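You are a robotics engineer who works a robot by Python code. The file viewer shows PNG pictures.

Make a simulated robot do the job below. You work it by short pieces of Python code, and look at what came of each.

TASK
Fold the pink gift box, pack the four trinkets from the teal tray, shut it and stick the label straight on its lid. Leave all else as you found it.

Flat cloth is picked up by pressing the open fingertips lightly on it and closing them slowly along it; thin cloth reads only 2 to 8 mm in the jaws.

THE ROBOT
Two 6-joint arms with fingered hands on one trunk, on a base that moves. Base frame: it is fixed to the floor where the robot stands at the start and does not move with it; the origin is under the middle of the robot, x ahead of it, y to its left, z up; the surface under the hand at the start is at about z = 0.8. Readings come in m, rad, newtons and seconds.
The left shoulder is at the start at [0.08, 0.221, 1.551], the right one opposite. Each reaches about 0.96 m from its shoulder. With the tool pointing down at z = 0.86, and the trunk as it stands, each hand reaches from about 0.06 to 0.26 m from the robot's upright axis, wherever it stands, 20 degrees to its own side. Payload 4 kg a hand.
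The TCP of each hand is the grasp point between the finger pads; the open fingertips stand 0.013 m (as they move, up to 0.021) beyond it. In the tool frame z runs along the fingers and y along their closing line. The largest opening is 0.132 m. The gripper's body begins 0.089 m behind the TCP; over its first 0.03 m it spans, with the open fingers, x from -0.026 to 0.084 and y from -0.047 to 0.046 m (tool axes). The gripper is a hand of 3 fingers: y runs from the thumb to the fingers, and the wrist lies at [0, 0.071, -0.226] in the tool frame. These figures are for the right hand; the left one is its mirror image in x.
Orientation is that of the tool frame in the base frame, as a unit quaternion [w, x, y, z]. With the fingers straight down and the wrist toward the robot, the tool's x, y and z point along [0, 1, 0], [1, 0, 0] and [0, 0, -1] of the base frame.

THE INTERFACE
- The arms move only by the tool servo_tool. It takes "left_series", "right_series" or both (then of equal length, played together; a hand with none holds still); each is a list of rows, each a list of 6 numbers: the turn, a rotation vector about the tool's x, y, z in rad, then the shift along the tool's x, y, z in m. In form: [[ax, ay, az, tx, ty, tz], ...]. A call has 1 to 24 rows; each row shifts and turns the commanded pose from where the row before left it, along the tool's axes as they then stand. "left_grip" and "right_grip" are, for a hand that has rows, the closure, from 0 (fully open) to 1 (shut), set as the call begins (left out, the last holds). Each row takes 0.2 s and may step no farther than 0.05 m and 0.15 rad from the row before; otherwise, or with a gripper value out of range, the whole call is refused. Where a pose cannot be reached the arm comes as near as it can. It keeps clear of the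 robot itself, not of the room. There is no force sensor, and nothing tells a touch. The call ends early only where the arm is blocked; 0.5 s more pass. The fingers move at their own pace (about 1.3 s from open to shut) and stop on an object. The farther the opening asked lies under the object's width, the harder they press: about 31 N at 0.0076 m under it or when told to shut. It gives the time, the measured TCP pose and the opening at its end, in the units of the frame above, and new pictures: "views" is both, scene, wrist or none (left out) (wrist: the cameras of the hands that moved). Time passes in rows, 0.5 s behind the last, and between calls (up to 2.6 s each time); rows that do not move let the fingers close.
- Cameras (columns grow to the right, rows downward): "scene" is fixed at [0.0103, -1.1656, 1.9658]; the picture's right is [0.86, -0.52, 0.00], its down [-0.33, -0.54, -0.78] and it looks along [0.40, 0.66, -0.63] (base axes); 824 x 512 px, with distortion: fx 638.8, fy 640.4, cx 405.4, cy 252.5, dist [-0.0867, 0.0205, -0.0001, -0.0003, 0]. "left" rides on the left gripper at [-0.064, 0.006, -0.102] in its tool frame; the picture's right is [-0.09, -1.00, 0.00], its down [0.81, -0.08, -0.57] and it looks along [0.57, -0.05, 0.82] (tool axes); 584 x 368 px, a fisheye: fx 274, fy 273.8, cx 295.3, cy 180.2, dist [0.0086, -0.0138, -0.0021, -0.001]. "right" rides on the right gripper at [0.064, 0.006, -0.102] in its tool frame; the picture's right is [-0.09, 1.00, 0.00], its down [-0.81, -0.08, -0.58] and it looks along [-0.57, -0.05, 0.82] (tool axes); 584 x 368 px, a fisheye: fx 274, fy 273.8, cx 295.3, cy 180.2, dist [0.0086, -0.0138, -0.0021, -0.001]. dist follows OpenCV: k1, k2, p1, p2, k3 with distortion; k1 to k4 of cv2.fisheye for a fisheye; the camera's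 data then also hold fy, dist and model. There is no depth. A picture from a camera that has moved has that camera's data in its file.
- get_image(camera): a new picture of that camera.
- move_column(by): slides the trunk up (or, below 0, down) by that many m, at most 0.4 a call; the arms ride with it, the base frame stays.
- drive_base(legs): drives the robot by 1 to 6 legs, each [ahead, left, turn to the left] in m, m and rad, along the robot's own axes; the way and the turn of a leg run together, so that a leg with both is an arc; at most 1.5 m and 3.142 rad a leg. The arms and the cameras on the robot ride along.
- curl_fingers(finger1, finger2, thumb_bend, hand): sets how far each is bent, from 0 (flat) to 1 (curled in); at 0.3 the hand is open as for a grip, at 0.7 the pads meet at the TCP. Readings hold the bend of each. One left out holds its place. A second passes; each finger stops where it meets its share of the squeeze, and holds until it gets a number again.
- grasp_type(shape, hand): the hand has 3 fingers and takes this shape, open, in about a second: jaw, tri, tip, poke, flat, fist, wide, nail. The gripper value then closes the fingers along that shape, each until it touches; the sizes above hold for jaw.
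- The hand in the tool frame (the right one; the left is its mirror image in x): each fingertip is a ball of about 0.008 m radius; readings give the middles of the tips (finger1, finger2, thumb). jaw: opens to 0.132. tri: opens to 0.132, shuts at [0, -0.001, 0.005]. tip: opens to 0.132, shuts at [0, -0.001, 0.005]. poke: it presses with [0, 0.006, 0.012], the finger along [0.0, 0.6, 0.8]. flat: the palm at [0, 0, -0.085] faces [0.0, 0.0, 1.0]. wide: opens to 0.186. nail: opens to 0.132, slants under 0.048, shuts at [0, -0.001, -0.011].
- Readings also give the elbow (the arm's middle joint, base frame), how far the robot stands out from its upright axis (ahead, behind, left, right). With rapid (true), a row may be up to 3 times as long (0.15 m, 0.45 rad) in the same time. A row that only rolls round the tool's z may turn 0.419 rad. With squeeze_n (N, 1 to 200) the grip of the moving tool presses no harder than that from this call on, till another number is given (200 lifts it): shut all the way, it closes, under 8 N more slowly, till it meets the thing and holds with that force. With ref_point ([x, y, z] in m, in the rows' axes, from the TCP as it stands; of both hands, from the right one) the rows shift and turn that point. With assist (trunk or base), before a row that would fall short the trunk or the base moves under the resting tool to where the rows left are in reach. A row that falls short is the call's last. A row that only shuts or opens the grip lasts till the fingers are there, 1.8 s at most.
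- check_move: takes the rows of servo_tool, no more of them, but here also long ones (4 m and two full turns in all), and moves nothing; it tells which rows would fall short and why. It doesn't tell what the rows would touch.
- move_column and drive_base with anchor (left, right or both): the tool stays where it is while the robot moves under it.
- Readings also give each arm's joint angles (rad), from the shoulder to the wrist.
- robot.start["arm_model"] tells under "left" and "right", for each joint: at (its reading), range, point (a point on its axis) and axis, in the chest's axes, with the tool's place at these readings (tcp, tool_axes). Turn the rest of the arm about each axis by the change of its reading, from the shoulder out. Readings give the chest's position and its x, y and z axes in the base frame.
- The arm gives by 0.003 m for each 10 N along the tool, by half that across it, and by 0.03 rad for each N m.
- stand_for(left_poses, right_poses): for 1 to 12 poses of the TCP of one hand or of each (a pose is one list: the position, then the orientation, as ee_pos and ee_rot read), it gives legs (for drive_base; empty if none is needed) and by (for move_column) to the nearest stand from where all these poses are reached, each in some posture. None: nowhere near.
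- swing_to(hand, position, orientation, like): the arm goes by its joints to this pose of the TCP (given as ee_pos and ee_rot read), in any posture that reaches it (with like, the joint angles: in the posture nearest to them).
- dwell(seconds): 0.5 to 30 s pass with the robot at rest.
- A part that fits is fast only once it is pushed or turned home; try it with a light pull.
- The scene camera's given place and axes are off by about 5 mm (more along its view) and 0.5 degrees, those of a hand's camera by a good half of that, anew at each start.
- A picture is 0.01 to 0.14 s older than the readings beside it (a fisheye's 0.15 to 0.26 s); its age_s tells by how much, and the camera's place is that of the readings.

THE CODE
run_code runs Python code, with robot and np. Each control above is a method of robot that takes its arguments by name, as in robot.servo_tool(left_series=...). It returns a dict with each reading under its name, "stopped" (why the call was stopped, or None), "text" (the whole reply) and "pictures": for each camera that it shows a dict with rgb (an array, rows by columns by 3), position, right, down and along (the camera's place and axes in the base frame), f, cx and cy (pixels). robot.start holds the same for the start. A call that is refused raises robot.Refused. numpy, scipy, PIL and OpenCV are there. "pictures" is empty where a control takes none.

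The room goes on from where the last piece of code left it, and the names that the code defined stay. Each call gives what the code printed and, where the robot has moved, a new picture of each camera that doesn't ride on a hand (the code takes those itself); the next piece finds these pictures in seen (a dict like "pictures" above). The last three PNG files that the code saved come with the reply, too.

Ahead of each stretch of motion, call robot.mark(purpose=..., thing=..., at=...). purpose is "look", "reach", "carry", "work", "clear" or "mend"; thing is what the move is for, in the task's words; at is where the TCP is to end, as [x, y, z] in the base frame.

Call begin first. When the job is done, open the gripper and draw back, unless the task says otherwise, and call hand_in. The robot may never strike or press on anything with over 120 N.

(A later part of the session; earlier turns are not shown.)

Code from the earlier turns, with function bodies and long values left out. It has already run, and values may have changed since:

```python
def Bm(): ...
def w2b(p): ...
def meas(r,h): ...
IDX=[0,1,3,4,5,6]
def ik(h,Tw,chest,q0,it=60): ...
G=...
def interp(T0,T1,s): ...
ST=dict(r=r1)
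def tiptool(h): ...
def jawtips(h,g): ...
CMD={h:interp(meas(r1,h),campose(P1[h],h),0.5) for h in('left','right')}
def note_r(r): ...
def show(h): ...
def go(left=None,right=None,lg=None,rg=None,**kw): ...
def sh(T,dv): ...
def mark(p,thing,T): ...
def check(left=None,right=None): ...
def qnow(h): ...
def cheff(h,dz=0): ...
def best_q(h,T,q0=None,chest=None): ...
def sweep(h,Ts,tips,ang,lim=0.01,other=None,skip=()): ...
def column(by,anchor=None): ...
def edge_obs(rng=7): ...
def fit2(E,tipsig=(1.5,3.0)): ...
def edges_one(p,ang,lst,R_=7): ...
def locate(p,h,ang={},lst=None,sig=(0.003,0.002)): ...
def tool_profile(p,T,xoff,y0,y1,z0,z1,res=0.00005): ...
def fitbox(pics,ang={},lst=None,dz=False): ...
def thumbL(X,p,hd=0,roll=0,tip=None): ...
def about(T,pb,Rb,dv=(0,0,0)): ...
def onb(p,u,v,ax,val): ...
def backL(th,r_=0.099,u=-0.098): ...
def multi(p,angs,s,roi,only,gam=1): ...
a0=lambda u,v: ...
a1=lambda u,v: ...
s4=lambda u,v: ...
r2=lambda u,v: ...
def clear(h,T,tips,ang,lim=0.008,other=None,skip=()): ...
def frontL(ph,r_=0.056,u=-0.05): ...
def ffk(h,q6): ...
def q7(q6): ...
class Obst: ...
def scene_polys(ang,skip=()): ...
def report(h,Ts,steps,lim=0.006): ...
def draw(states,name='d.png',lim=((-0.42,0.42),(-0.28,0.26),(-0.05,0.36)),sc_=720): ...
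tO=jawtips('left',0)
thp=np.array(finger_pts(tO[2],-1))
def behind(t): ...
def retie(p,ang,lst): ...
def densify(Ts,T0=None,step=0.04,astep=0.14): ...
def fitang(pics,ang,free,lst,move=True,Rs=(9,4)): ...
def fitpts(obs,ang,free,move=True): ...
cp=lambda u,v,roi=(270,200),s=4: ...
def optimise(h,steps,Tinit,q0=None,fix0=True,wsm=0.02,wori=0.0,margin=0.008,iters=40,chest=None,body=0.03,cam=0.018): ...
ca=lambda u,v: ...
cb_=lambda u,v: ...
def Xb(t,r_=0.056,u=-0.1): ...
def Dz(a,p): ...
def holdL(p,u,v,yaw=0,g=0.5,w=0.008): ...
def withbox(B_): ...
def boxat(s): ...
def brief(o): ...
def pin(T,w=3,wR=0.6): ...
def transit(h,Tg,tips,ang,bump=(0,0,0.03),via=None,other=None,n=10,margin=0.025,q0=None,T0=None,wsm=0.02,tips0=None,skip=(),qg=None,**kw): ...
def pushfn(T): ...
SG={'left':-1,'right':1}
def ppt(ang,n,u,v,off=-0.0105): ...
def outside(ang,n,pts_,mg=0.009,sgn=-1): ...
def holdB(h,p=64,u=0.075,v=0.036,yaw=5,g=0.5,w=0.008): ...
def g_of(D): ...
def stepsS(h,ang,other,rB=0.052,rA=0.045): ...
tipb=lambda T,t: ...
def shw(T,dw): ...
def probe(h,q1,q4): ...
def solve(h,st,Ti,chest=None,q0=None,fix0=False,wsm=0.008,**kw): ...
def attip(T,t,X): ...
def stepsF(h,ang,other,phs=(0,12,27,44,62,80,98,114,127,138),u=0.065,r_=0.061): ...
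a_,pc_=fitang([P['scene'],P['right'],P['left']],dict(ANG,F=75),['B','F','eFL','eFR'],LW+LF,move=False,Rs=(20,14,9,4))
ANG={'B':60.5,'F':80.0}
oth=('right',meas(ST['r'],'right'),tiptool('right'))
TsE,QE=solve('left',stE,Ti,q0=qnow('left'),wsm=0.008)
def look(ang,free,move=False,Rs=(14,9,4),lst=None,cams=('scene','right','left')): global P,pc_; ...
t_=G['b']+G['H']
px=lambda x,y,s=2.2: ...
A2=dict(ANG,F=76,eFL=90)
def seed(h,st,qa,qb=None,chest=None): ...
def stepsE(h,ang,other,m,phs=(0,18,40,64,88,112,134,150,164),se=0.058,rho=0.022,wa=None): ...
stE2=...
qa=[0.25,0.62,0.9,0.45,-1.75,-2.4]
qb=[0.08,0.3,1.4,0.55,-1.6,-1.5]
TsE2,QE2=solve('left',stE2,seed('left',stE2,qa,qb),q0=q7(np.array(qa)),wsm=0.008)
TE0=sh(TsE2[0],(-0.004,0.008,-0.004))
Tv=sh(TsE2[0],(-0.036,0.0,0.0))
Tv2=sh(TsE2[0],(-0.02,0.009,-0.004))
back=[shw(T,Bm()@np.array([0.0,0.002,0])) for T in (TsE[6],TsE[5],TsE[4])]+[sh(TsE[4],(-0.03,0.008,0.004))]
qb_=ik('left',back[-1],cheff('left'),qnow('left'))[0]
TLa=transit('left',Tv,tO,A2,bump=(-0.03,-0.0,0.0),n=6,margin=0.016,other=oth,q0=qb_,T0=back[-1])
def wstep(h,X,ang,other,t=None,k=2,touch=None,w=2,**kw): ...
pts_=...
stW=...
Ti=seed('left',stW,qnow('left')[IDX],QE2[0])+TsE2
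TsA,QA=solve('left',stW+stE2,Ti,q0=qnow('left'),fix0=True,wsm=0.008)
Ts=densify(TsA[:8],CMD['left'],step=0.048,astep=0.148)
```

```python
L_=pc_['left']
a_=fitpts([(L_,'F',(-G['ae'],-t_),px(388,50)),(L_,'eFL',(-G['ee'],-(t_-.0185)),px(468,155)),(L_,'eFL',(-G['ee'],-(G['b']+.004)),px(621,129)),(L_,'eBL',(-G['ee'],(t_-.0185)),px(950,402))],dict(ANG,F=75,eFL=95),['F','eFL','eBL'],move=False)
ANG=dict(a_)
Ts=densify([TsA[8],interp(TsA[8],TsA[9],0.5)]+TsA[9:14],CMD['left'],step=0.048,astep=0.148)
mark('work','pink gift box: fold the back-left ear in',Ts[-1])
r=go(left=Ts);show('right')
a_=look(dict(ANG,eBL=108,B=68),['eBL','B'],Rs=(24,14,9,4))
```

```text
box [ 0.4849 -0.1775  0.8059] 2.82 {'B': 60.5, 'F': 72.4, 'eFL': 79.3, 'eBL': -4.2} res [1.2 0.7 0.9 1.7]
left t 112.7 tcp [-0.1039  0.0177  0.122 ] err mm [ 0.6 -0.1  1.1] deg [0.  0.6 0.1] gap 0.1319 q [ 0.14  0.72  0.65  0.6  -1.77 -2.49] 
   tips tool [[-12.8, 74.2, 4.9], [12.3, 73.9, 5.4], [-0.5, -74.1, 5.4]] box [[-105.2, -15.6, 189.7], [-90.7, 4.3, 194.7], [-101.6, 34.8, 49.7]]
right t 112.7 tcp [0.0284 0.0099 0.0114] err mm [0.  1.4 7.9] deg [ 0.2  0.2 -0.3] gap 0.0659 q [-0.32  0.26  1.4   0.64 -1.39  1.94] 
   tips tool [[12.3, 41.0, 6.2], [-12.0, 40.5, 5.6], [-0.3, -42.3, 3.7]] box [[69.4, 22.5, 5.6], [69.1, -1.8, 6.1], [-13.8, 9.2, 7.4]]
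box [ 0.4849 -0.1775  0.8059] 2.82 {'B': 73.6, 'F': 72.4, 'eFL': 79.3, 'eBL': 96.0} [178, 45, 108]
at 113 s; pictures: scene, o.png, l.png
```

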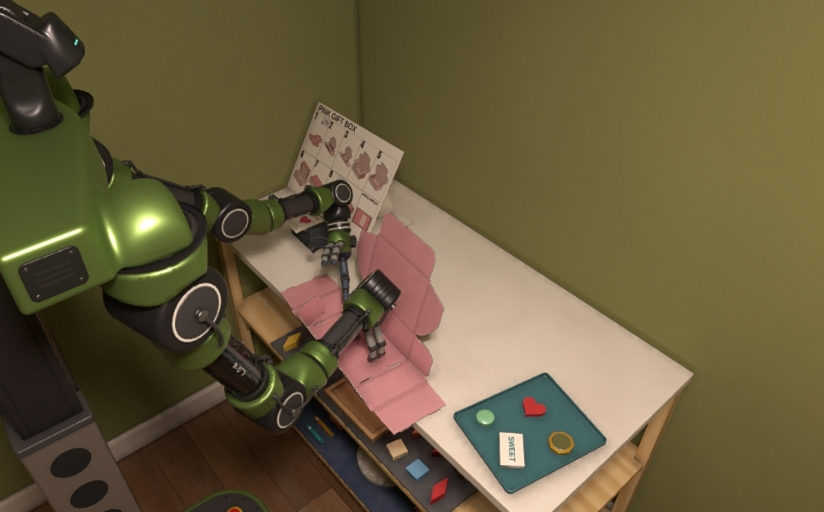

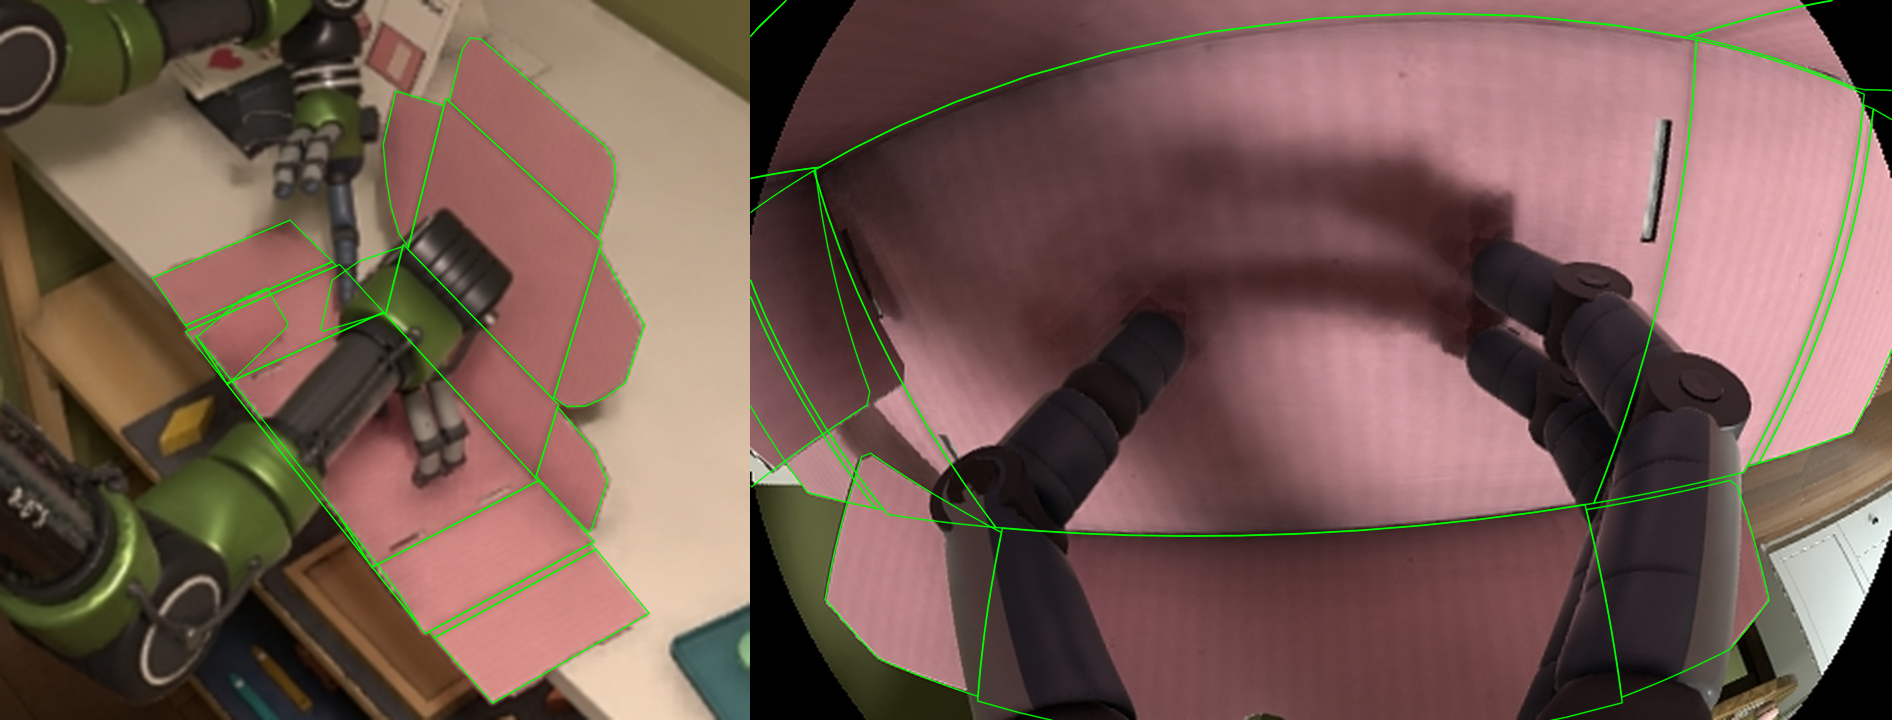

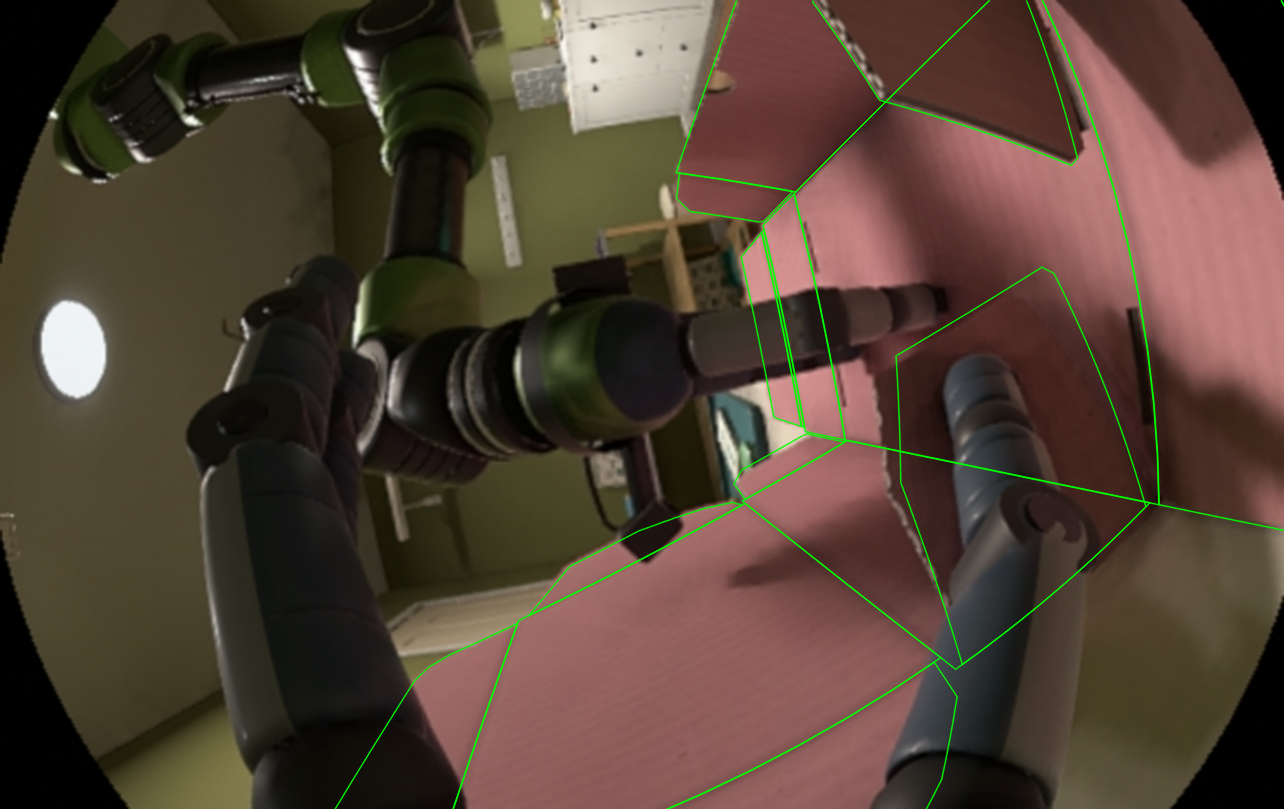

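```python
ANG=dict(ANG,B=73.0,eBL=104)
stE3=stepsE('left',ANG,oth,'B',phs=(120,135,148,158),se=0.058,rho=([110,140],[0.026,0.023]),wa=([104,158],[72,63]))
for s_ in stE3: s_['touch'].update({('','w'):0.03,('','lid'):0.03,('th','w'):0.012})
TsE3,QE3=solve('left',stE3,seed('left',stE3,qnow('left')[IDX],[0.12,0.5,1.0,0.68,-1.7,-1.9]),q0=qnow('left'),fix0=True,wsm=0.006);print(QE3.round(2))
Ts=densify(TsE3,CMD['left'],step=0.048,astep=0.148)
print(brief(sweep('left',Ts,tO,dict(ANG,eBL=160,B=73),0.015,oth)))
mark('work','pink gift box: fold the back-left ear in',Ts[-1])
r=go(left=Ts);show('right')
a_=look(dict(ANG,eBL=157,B=64),['eBL','B'],Rs=(24,14,9,4))
```

```text
cost 0.00000 goal err 0.0001 q end [ 0.23  0.48  0.8   1.09 -1.49 -2.82] margin 0.18 max turn 0.18
    eBL:th_tip=3@0
[[ 0.21  0.62  0.69  0.82 -1.7  -2.66]
 [ 0.23  0.56  0.73  0.96 -1.63 -2.74]
 [ 0.23  0.51  0.77  1.03 -1.56 -2.79]
 [ 0.23  0.48  0.8   1.09 -1.49 -2.82]]
wL:knob=9@0 eBL:th_tip=0@5
left t 114.6 tcp [-0.0854  0.0091  0.0867] err mm [-1.4  0.1  0. ] deg [ 0.1  0.1 -0.1] gap 0.1318 q [ 0.23  0.48  0.77  1.09 -1.49 -2.84] 
   tips tool [[-12.8, 74.2, 4.9], [12.3, 73.9, 5.4], [0.2, -75.2, 4.2]] box [[-99.3, -52.1, 128.5], [-93.0, -35.7, 146.5], [-65.6, 60.1, 34.9]]
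right t 114.6 tcp [0.0284 0.0099 0.011 ] err mm [0.  1.4 7.5] deg [ 0.2  0.3 -0.3] gap 0.0658 q [-0.32  0.26  1.4   0.64 -1.39  1.94] 
   tips tool [[12.3, 41.6, 5.3], [-12.4, 40.8, 5.7], [-0.3, -42.3, 3.7]] box [[70.0, 22.5, 6.0], [69.4, -2.2, 5.5], [-13.8, 9.2, 7.0]]
box [ 0.4849 -0.1775  0.8059] 2.82 {'B': 61.2, 'F': 72.4, 'eFL': 79.3, 'eBL': 159.5} [184, 39, 80]
at 115 s; pictures: scene, o.png, l.png
```

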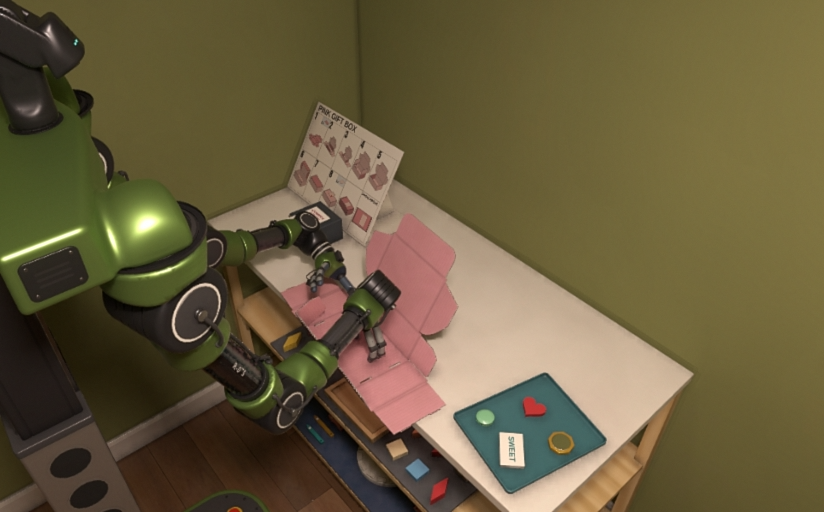

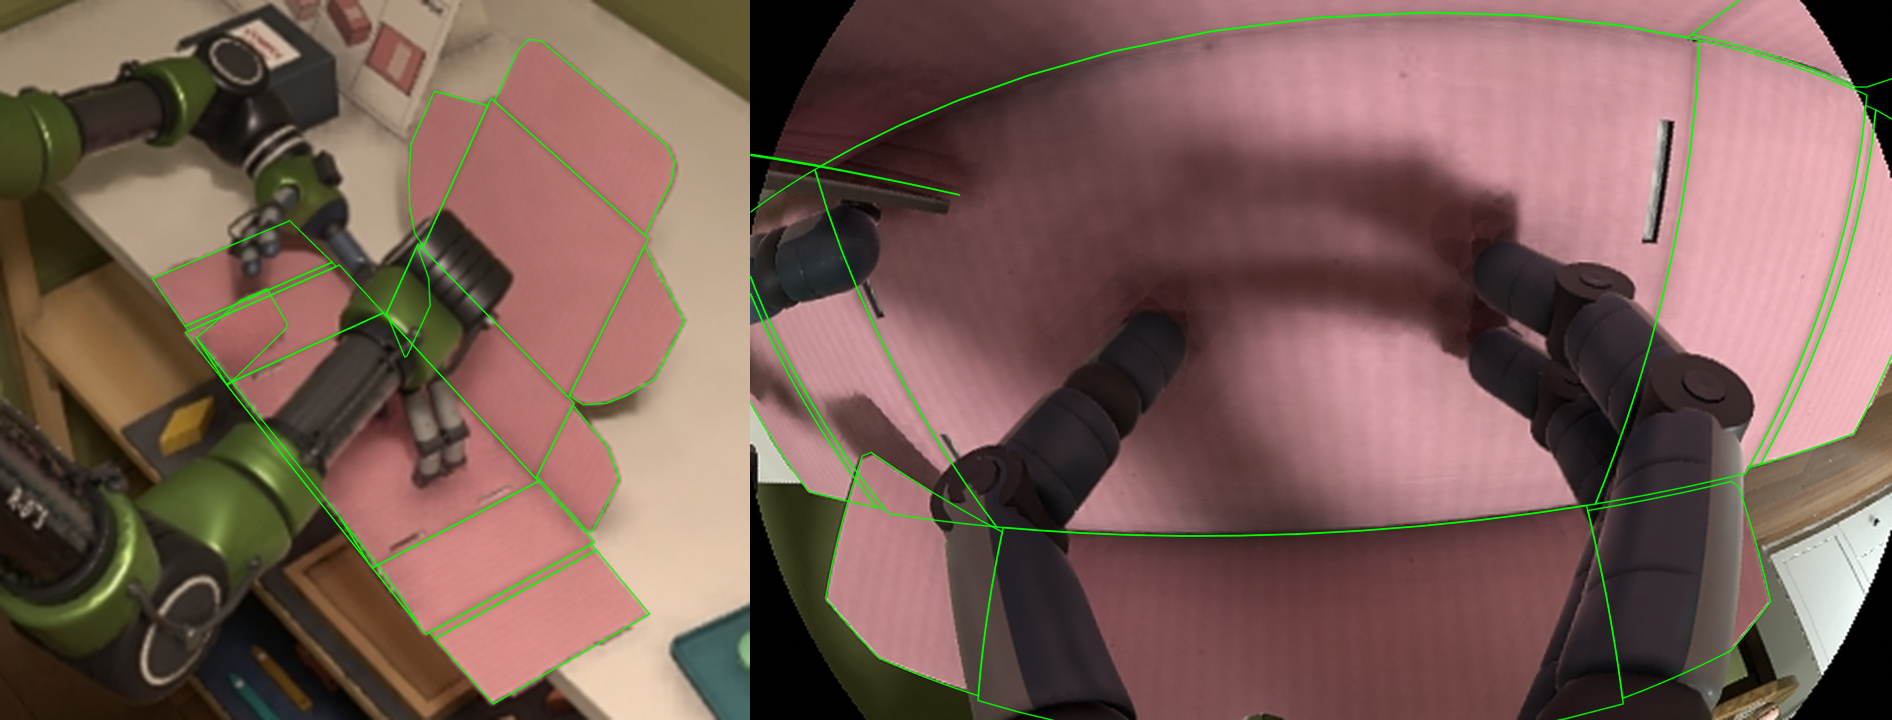

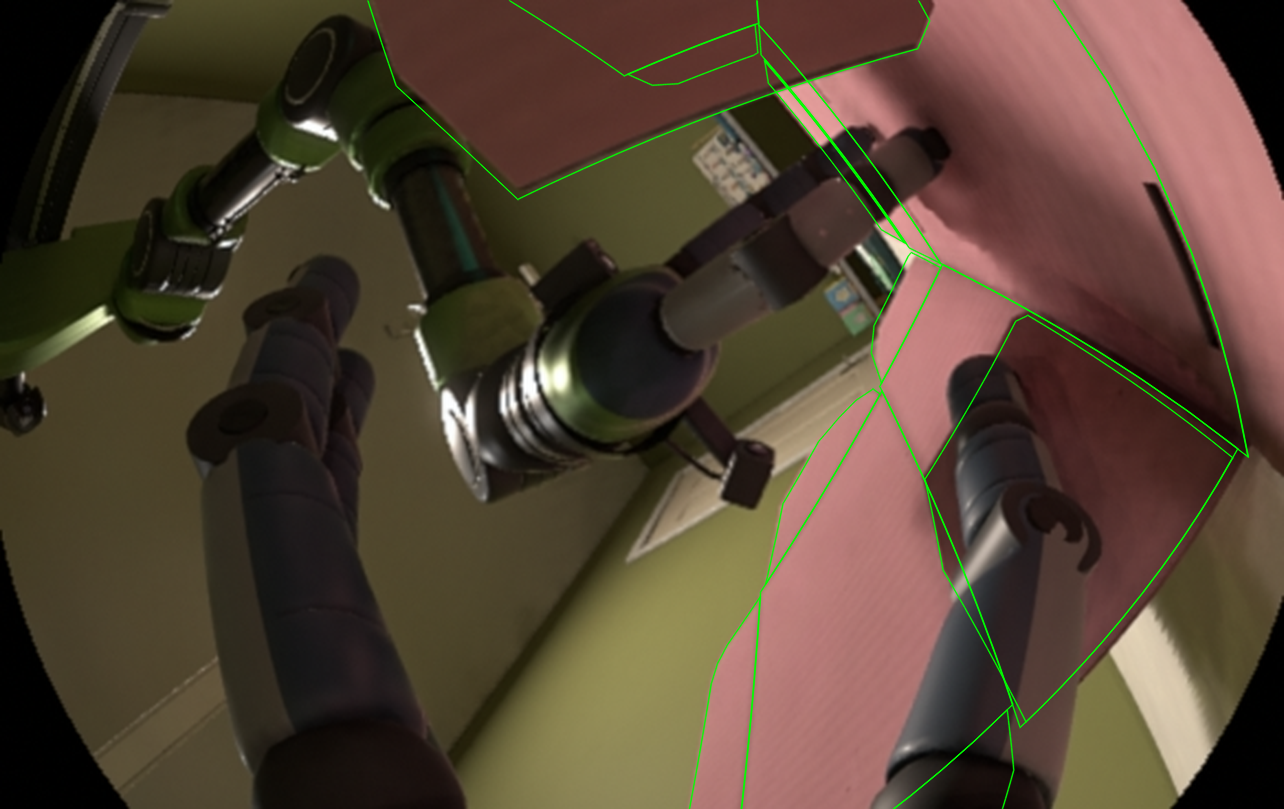

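```python
ANG=dict(ANG,B=62.0,eBL=88)
TH2,tH2=holdB('right',p=74,u=0.06,v=0.004,yaw=0,g=0.62,w=0.0065);oth2=('right',TH2,tH2)
print(w2b(tH2@TH2[:3,:3].T+TH2[:3,3]).round(4),best_q('right',TH2)[IDX].round(2),brief(clear('right',TH2,tH2,dict(ANG,B=92,F=92),0.02,skip=('base',))))
pts_=[(-0.083,0.043,0.04),(-0.104,0.033,0.044),(-0.13,0.034,0.046),(-0.146,0.058,0.046),(-0.147,0.088,0.045),(-0.136,0.112,0.043),(-0.118,0.123,0.041),(-0.101,0.121,0.041)]
tch={('','w'):0.018,('','lid'):0.018,('th','w'):0.006,('th','lid'):0.004,('th','eBL'):0.002,('th','B'):0.002}
stW=[wstep('left',X,dict(ANG,eBL=e),oth,touch=tch) for X,e in zip(pts_,(134,112,88,88,88,88,88,88))]
stB=[wstep('left',ppt(dict(ANG,B=b_),'B',-0.1,G['b']+0.053),dict(ANG,B=b_),oth2,touch={**tch,('th','B'):0}) for b_ in (64,73,82,90)]
Ti=seed('left',stW,qnow('left')[IDX],[0.3,0.65,0.7,0.8,-1.7,-2.8])+seed('left',stB,[0.3,0.65,0.7,0.8,-1.7,-2.8])
TsA,QA=solve('left',stW+stB,Ti,q0=qnow('left'),fix0=True,wsm=0.006);print(QA.round(2))
draw([((stW+stB)[i]['ang'],[('left',TsA[i],tO),oth2]) for i in (4,7,11)],sc_=600,lim=((-0.52,0.32),(-0.28,0.26),(-0.05,0.36)))
```

```text
[[ 0.0932  0.0215  0.0129]
 [ 0.0936 -0.0016  0.0065]
 [ 0.0264  0.0096  0.0065]] [-0.33  0.09  1.64  0.51 -1.25  1.84] F:knob=17@None lid:cam=9@None oR:f2_2=16@None table:f2_tip=0@None
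cost 0.00000 goal err 0.0001 q end [ 0.27  0.61  0.62  1.06 -1.51 -2.69] margin 0.18 max turn 0.08
    eBL:th_2=1@8 B:th_2=1@8
[[ 0.26  0.51  0.75  1.04 -1.59 -2.82]
 [ 0.29  0.54  0.73  0.99 -1.66 -2.82]
 [ 0.32  0.58  0.72  0.93 -1.69 -2.82]
 [ 0.32  0.61  0.71  0.89 -1.63 -2.82]
 [ 0.31  0.64  0.69  0.88 -1.54 -2.82]
 [ 0.27  0.65  0.67  0.89 -1.46 -2.82]
 [ 0.24  0.66  0.65  0.91 -1.41 -2.82]
 [ 0.22  0.65  0.63  0.95 -1.4  -2.82]
 [ 0.23  0.65  0.62  0.97 -1.43 -2.82]
 [ 0.25  0.63  0.62  1.02 -1.46 -2.78]
 [ 0.26  0.62  0.62  1.04 -1.49 -2.73]
 [ 0.27  0.61  0.62  1.06 -1.51 -2.69]]
at 115 s; pictures: d.png
```

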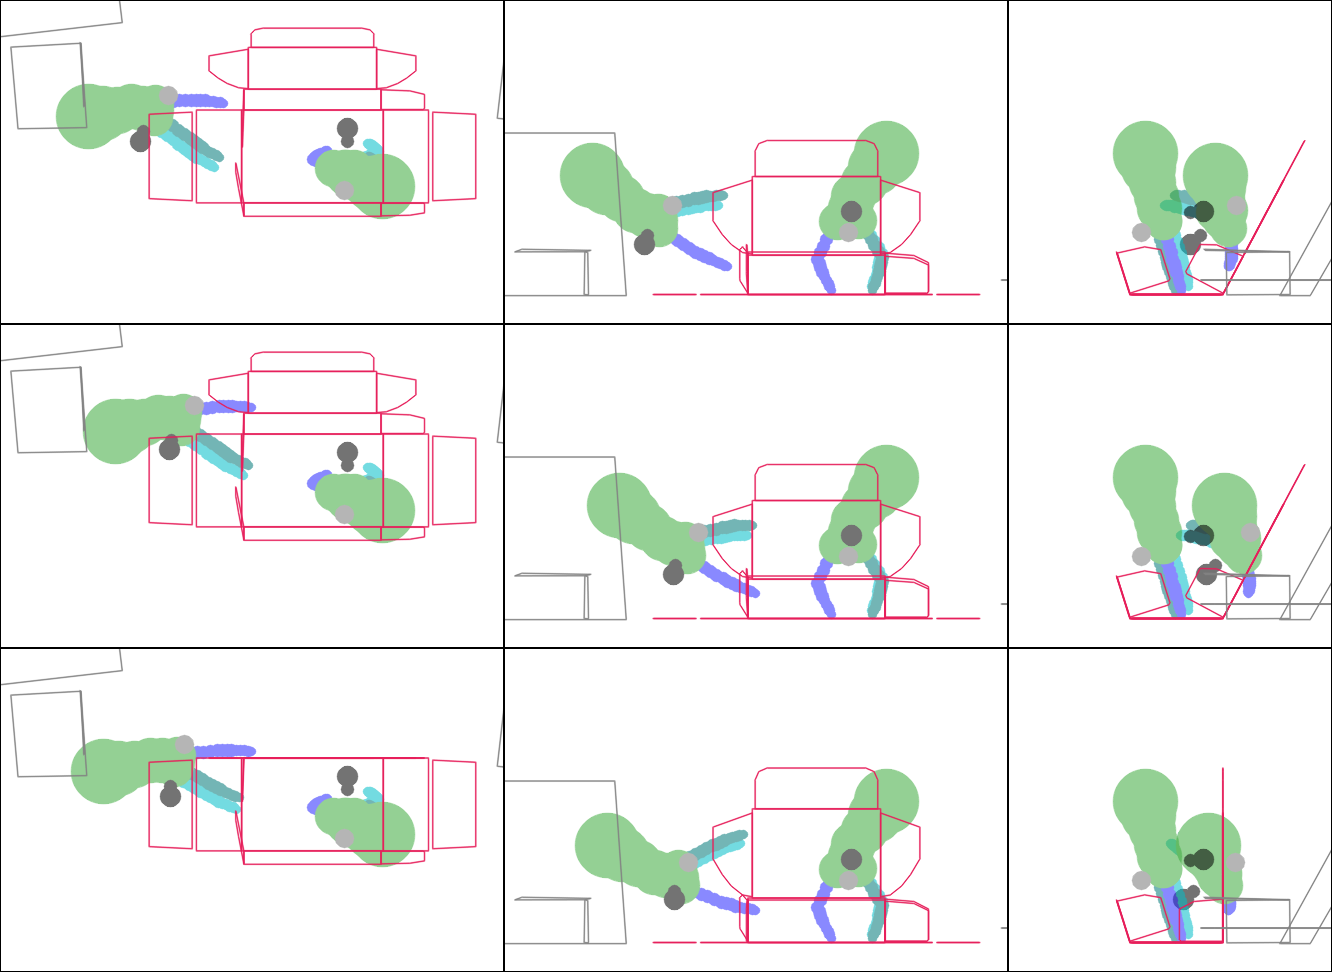

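```python
r=robot.dwell(seconds=6);note_r(r)
T0=CMD['right'];Tn=sh(TH2,(0,0,0.006))
TRs_=[T0,T0,sh(T0,(0,0,0.006)),sh(interp(T0,Tn,0.1),(0,0,0.014)),sh(interp(T0,Tn,0.45),(0,0,0.011)),sh(interp(T0,Tn,0.8),(0,0,0.006)),Tn]
TLs=densify(TsA[:8],CMD['left'],step=0.048,astep=0.148);print(len(TLs))
mark('reach','pink gift box: back wall',TLs[-1])
r=go(left=TLs,right=TRs_)
a_=look(dict(ANG,eBL=88,B=63),['eBL','B','F','eFL'],Rs=(24,14,9,4),move=True)
```

```text
8
left t 123.5 tcp [-0.1106  0.0692  0.0941] err mm [-1.1 -0.2 -0.8] deg [-0.2  0.2 -0. ] gap 0.1314 q [ 0.22  0.65  0.65  0.94 -1.4  -2.82] 
   tips tool [[-12.8, 74.2, 4.9], [12.3, 73.9, 5.4], [0.2, -75.2, 4.2]] box [[-114.7, 7.4, 137.2], [-105.9, 24.0, 153.9], [-102.0, 120.8, 40.0]]
right t 123.5 tcp [0.0596 0.0074 0.0189] err mm [-0.6 -1.2  0.4] deg [-0.2  0.1  0.1] gap 0.0668 q [-0.34  0.08  1.64  0.51 -1.26  1.84] 
   tips tool [[12.3, 41.6, 5.3], [-12.4, 40.8, 5.7], [0.8, -42.8, 4.3]] box [[101.2, 20.7, 19.5], [100.8, -3.0, 12.6], [17.1, 9.3, 12.4]]
box [ 0.4859 -0.178   0.8059] 2.76 {'B': 60.5, 'F': 70.6, 'eFL': 79.3, 'eBL': 86.5} [177, 32, 91]
at 124 s; pictures: scene, o.png, l.png
```

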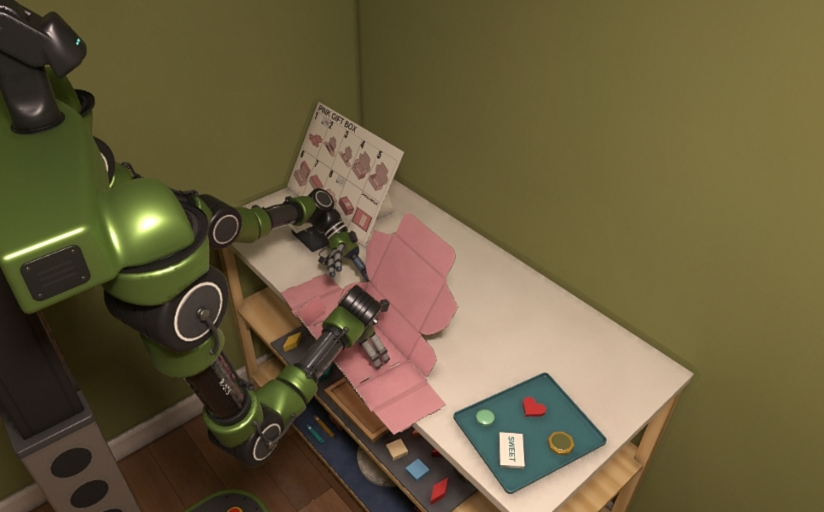

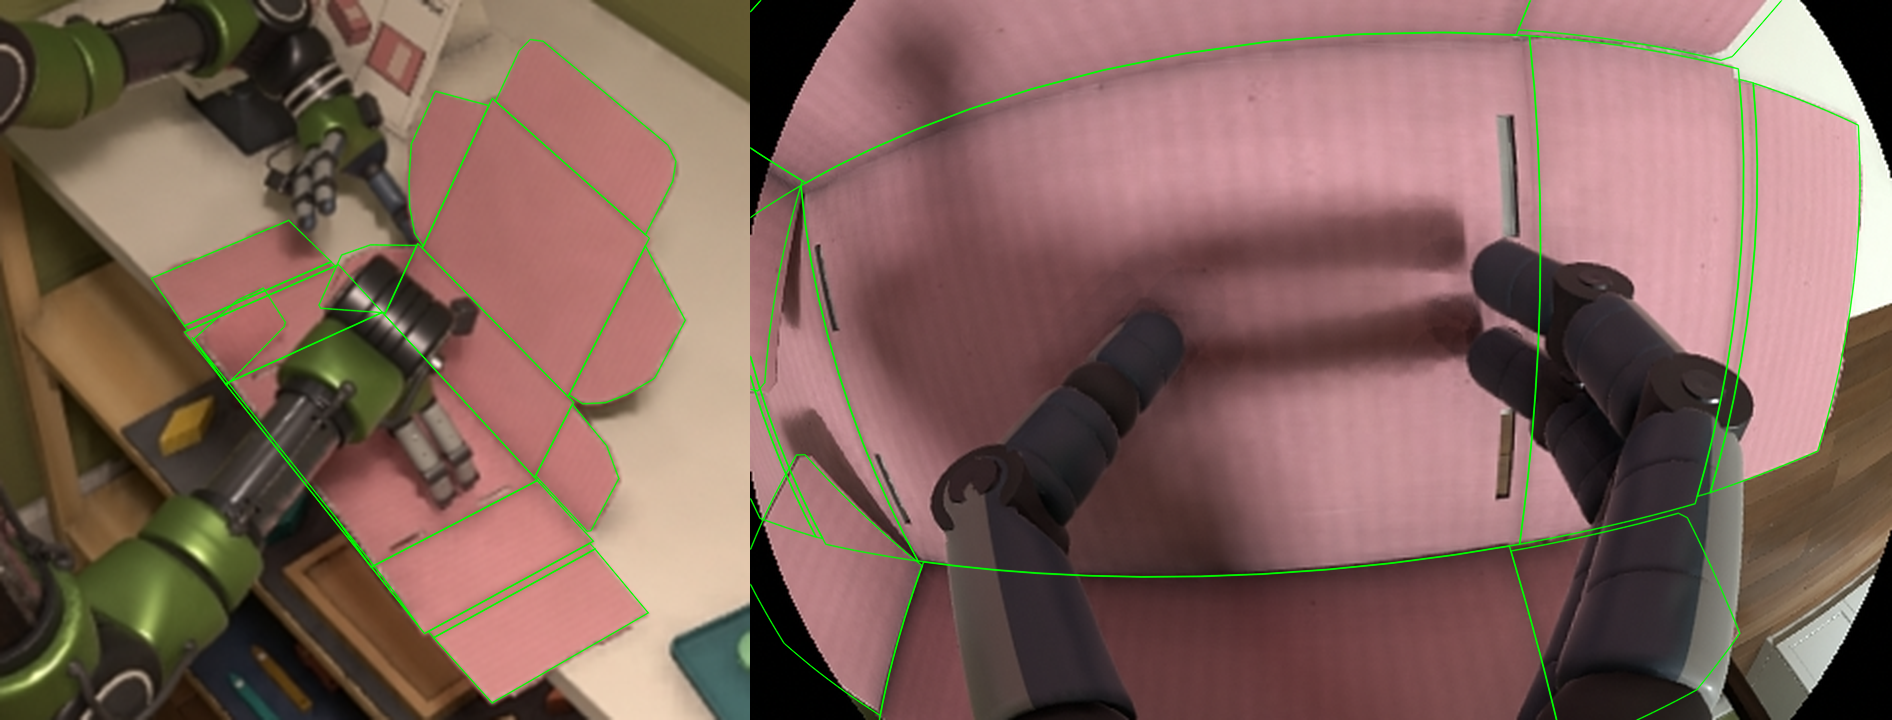

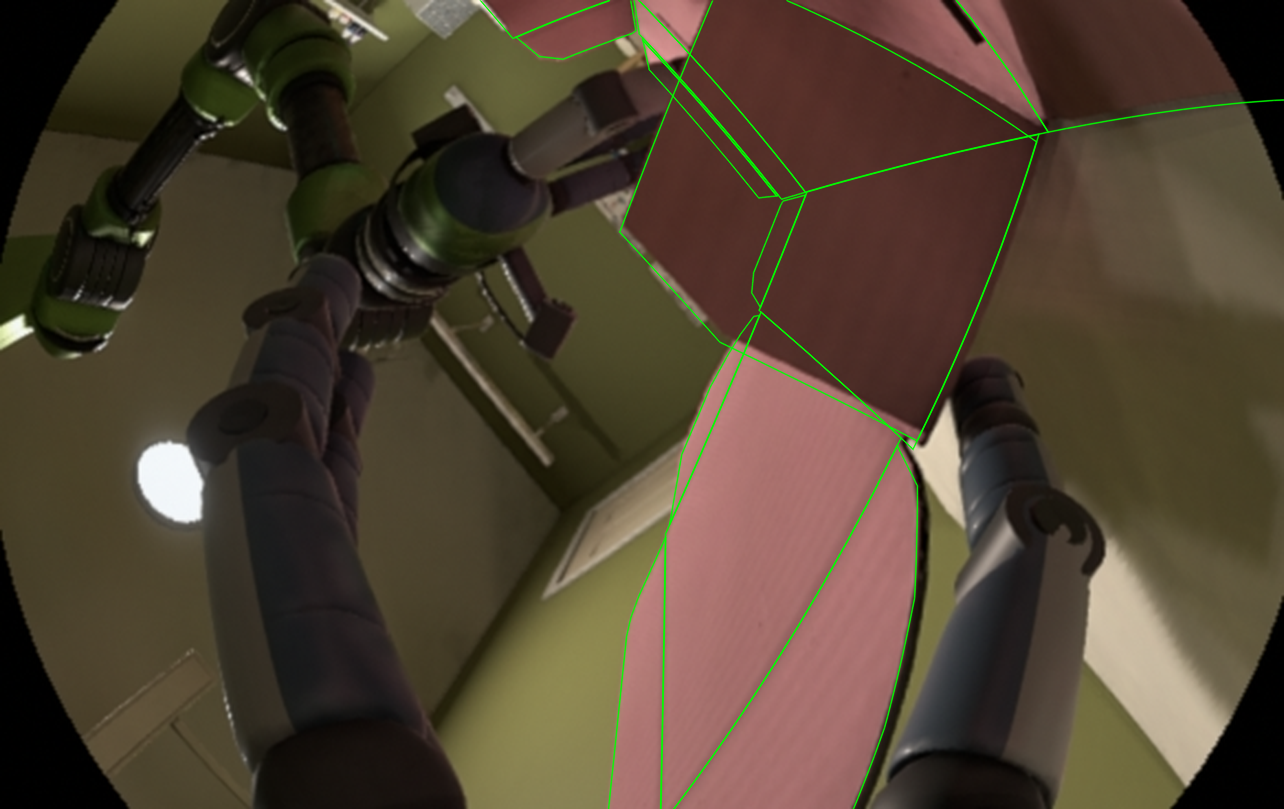

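```python
ANG=dict(a_);T0=CMD['right']
TRs_=[sh(T0,(0,0.001,-0.007)),sh(T0,(0,0.001,-0.0135))]
TLs=[CMD['left'],interp(CMD['left'],TsA[8],0.6)]+TsA[8:]
mark('work','pink gift box: stand the back wall upright',TLs[-1])
r=go(left=TLs,right=TRs_)
a_=look(dict(ANG,B=90),['eBL','B'],Rs=(14,9,4),move=False)
```

```text
left t 126.1 tcp [-0.1182  0.0427  0.1134] err mm [-1.4 -1.2  0.8] deg [ 0.2  0.2 -0.3] gap 0.1307 q [ 0.27  0.61  0.63  1.05 -1.51 -2.69] 
   tips tool [[-12.8, 74.2, 4.9], [12.3, 73.9, 5.4], [0.5, -74.4, 3.5]] box [[-127.5, -11.7, 164.8], [-123.0, 8.0, 179.8], [-102.6, 85.8, 54.7]]
right t 126.1 tcp [0.057  0.009  0.0142] err mm [-2.6  0.3  9.2] deg [0.2 1.2 0.1] gap 0.0653 q [-0.33  0.09  1.62  0.53 -1.24  1.82] 
   tips tool [[12.3, 41.6, 5.3], [-12.4, 40.8, 5.7], [0.1, -42.2, 4.3]] box [[98.6, 22.3, 14.1], [98.2, -1.3, 7.1], [15.0, 10.1, 8.3]]
box [ 0.4859 -0.178   0.8059] 2.76 {'B': 89.8, 'F': 70.6, 'eFL': 79.3, 'eBL': 95.4} [182, 36, 92]
at 126 s; pictures: scene, o.png, l.png
```

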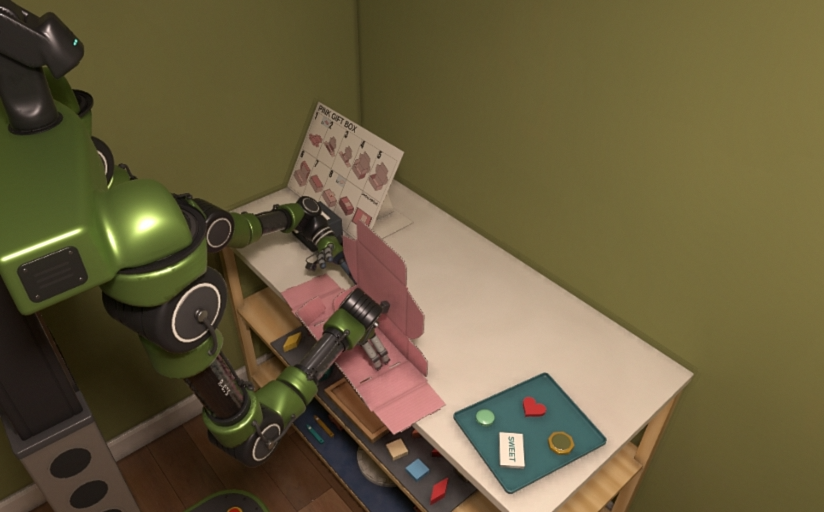

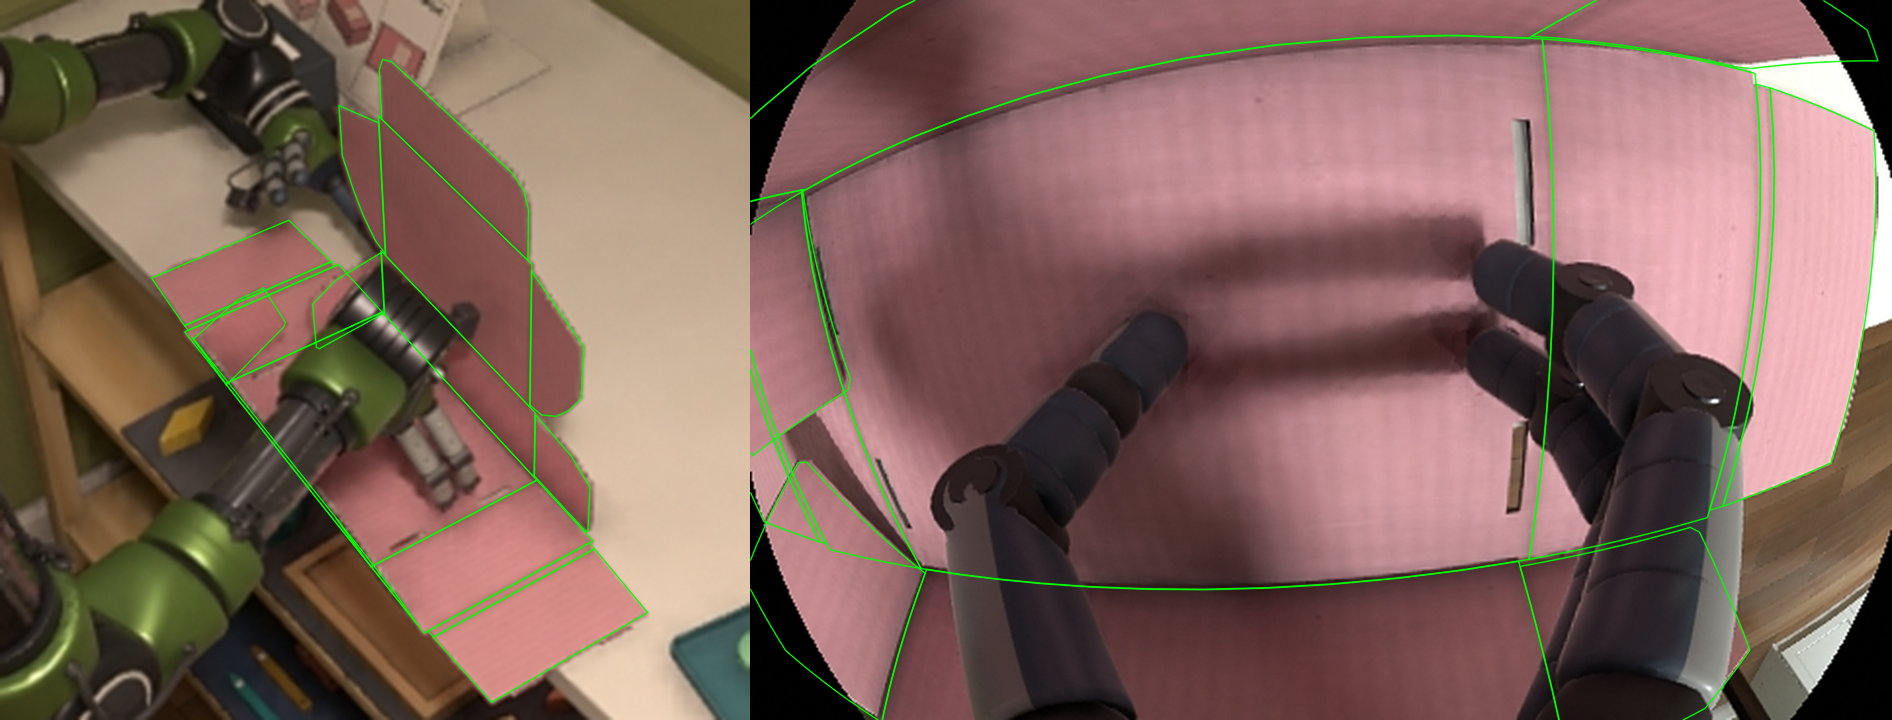

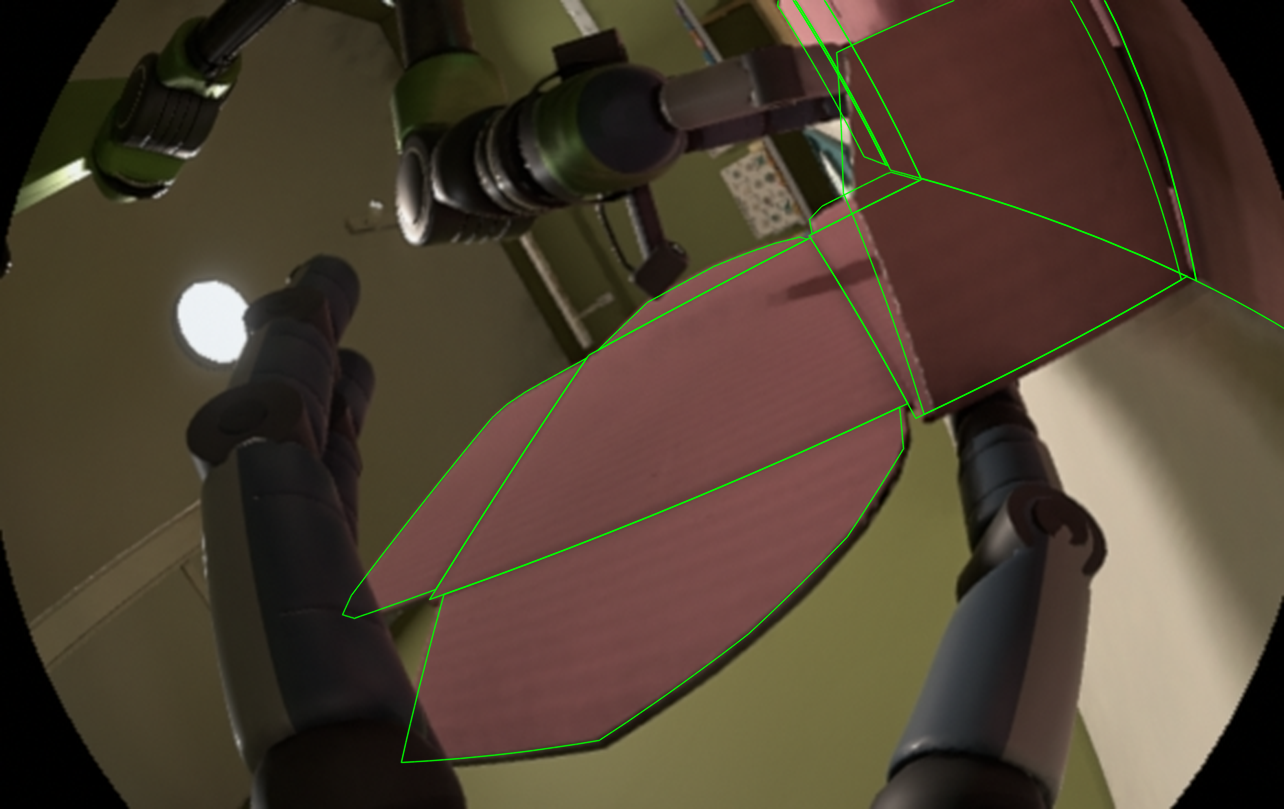

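```python
oth=('right',meas(ST['r'],'right'),tiptool('right'))
ANG=dict(a_,B=80.0,eBL=93.0)
pts_=[(-0.102,0.096,0.052),(-0.11,0.105,0.049),(-0.131,0.103,0.047),(-0.149,0.077,0.044),(-0.155,0.035,0.04),(-0.152,-0.005,0.038)]
stW=[wstep('left',X,dict(ANG,B=b_),oth,touch=tch) for X,b_ in zip(pts_,(80,76,76,76,80,80))]
stE4=stepsE('left',ANG,oth,'F',phs=(76,96,116,134),se=0.058,rho=0.02,wa=([79,134],[71,69]))
Ti=seed('left',stW,qnow('left')[IDX],QE[4])+seed('left',stE4,QE[4],QE[6])
TsA,QA=solve('left',stW+stE4,Ti,q0=qnow('left'),fix0=True,wsm=0.008);print(QA.round(2))
Ts=densify(TsA[:6],CMD['left'],step=0.048,astep=0.148)
print(len(Ts),brief(sweep('left',Ts[1:],tO,dict(ANG,B=88),0.012,oth)));check(left=Ts+TsA[6:])
r=robot.dwell(seconds=25);note_r(r);show('left')
mark('reach','pink gift box: front-left ear',Ts[-1])
r=go(left=Ts);show('right')
a_=look(dict(ANG,B=80),['eBL','B','F','eFL'],Rs=(24,14,9,4),move=False)
```

```text
cost 0.00000 goal err 0.0002 q end [ 0.28  0.16  1.38  0.85 -1.77 -1.7 ] margin 0.18 max turn 0.13
    B:th_2=1@0 eBL:th_2=1@0 eFL:th_tip=3@6
[[ 0.25  0.59  0.74  0.96 -1.51 -2.59]
 [ 0.24  0.55  0.85  0.88 -1.49 -2.46]
 [ 0.26  0.51  0.96  0.81 -1.5  -2.33]
 [ 0.3   0.45  1.06  0.77 -1.57 -2.22]
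 [ 0.34  0.38  1.15  0.76 -1.68 -2.13]
 [ 0.37  0.31  1.23  0.76 -1.78 -2.05]
 [ 0.37  0.25  1.28  0.78 -1.83 -1.96]
 [ 0.34  0.22  1.32  0.82 -1.79 -1.86]
 [ 0.31  0.19  1.35  0.84 -1.77 -1.77]
 [ 0.28  0.16  1.38  0.85 -1.77 -1.7 ]]
6 wL:f2_0=8@0
every row is in reach
left fingertips at the last pose, as now bent (base frame): [[0.442, -0.098, 0.992], [0.465, -0.094, 0.99], [0.443, -0.098, 0.843]]
left t 151.1 tcp [-0.1183  0.0429  0.1131] err mm [-1.5 -1.   0.5] deg [ 0.1  0.3 -0.2] gap 0.1318 q [ 0.27  0.61  0.63  1.05 -1.51 -2.69] 
   tips tool [[-12.8, 74.2, 4.9], [12.3, 73.9, 5.4], [0.3, -75.0, 4.7]] box [[-127.4, -11.4, 164.6], [-122.9, 8.3, 179.6], [-101.6, 85.8, 53.7]]
left t 153.2 tcp [-0.1508 -0.018   0.1131] err mm [-1.  -1.1  0.9] deg [-0.   0.  -0.1] gap 0.1318 q [ 0.37  0.32  1.22  0.77 -1.78 -2.05] 
   tips tool [[-12.8, 74.2, 4.9], [12.3, 73.9, 5.4], [-0.1, -76.9, 3.8]] box [[-140.2, -42.4, 183.7], [-139.1, -17.5, 187.3], [-153.4, -6.0, 37.1]]
right t 153.2 tcp [0.057  0.0094 0.0142] err mm [-2.5  0.7  9.2] deg [0.1 1.3 0.2] gap 0.066 q [-0.33  0.09  1.62  0.54 -1.24  1.82] 
   tips tool [[12.3, 41.6, 5.3], [-12.4, 40.8, 5.7], [0.1, -42.2, 4.3]] box [[98.6, 22.8, 14.0], [98.2, -0.9, 7.0], [15.0, 10.4, 8.4]]
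box [ 0.4859 -0.178   0.8059] 2.76 {'B': 72.8, 'F': 70.5, 'eFL': 84.3, 'eBL': 91.0} [180, 29, 156]
at 153 s; pictures: scene, o.png, l.png
```

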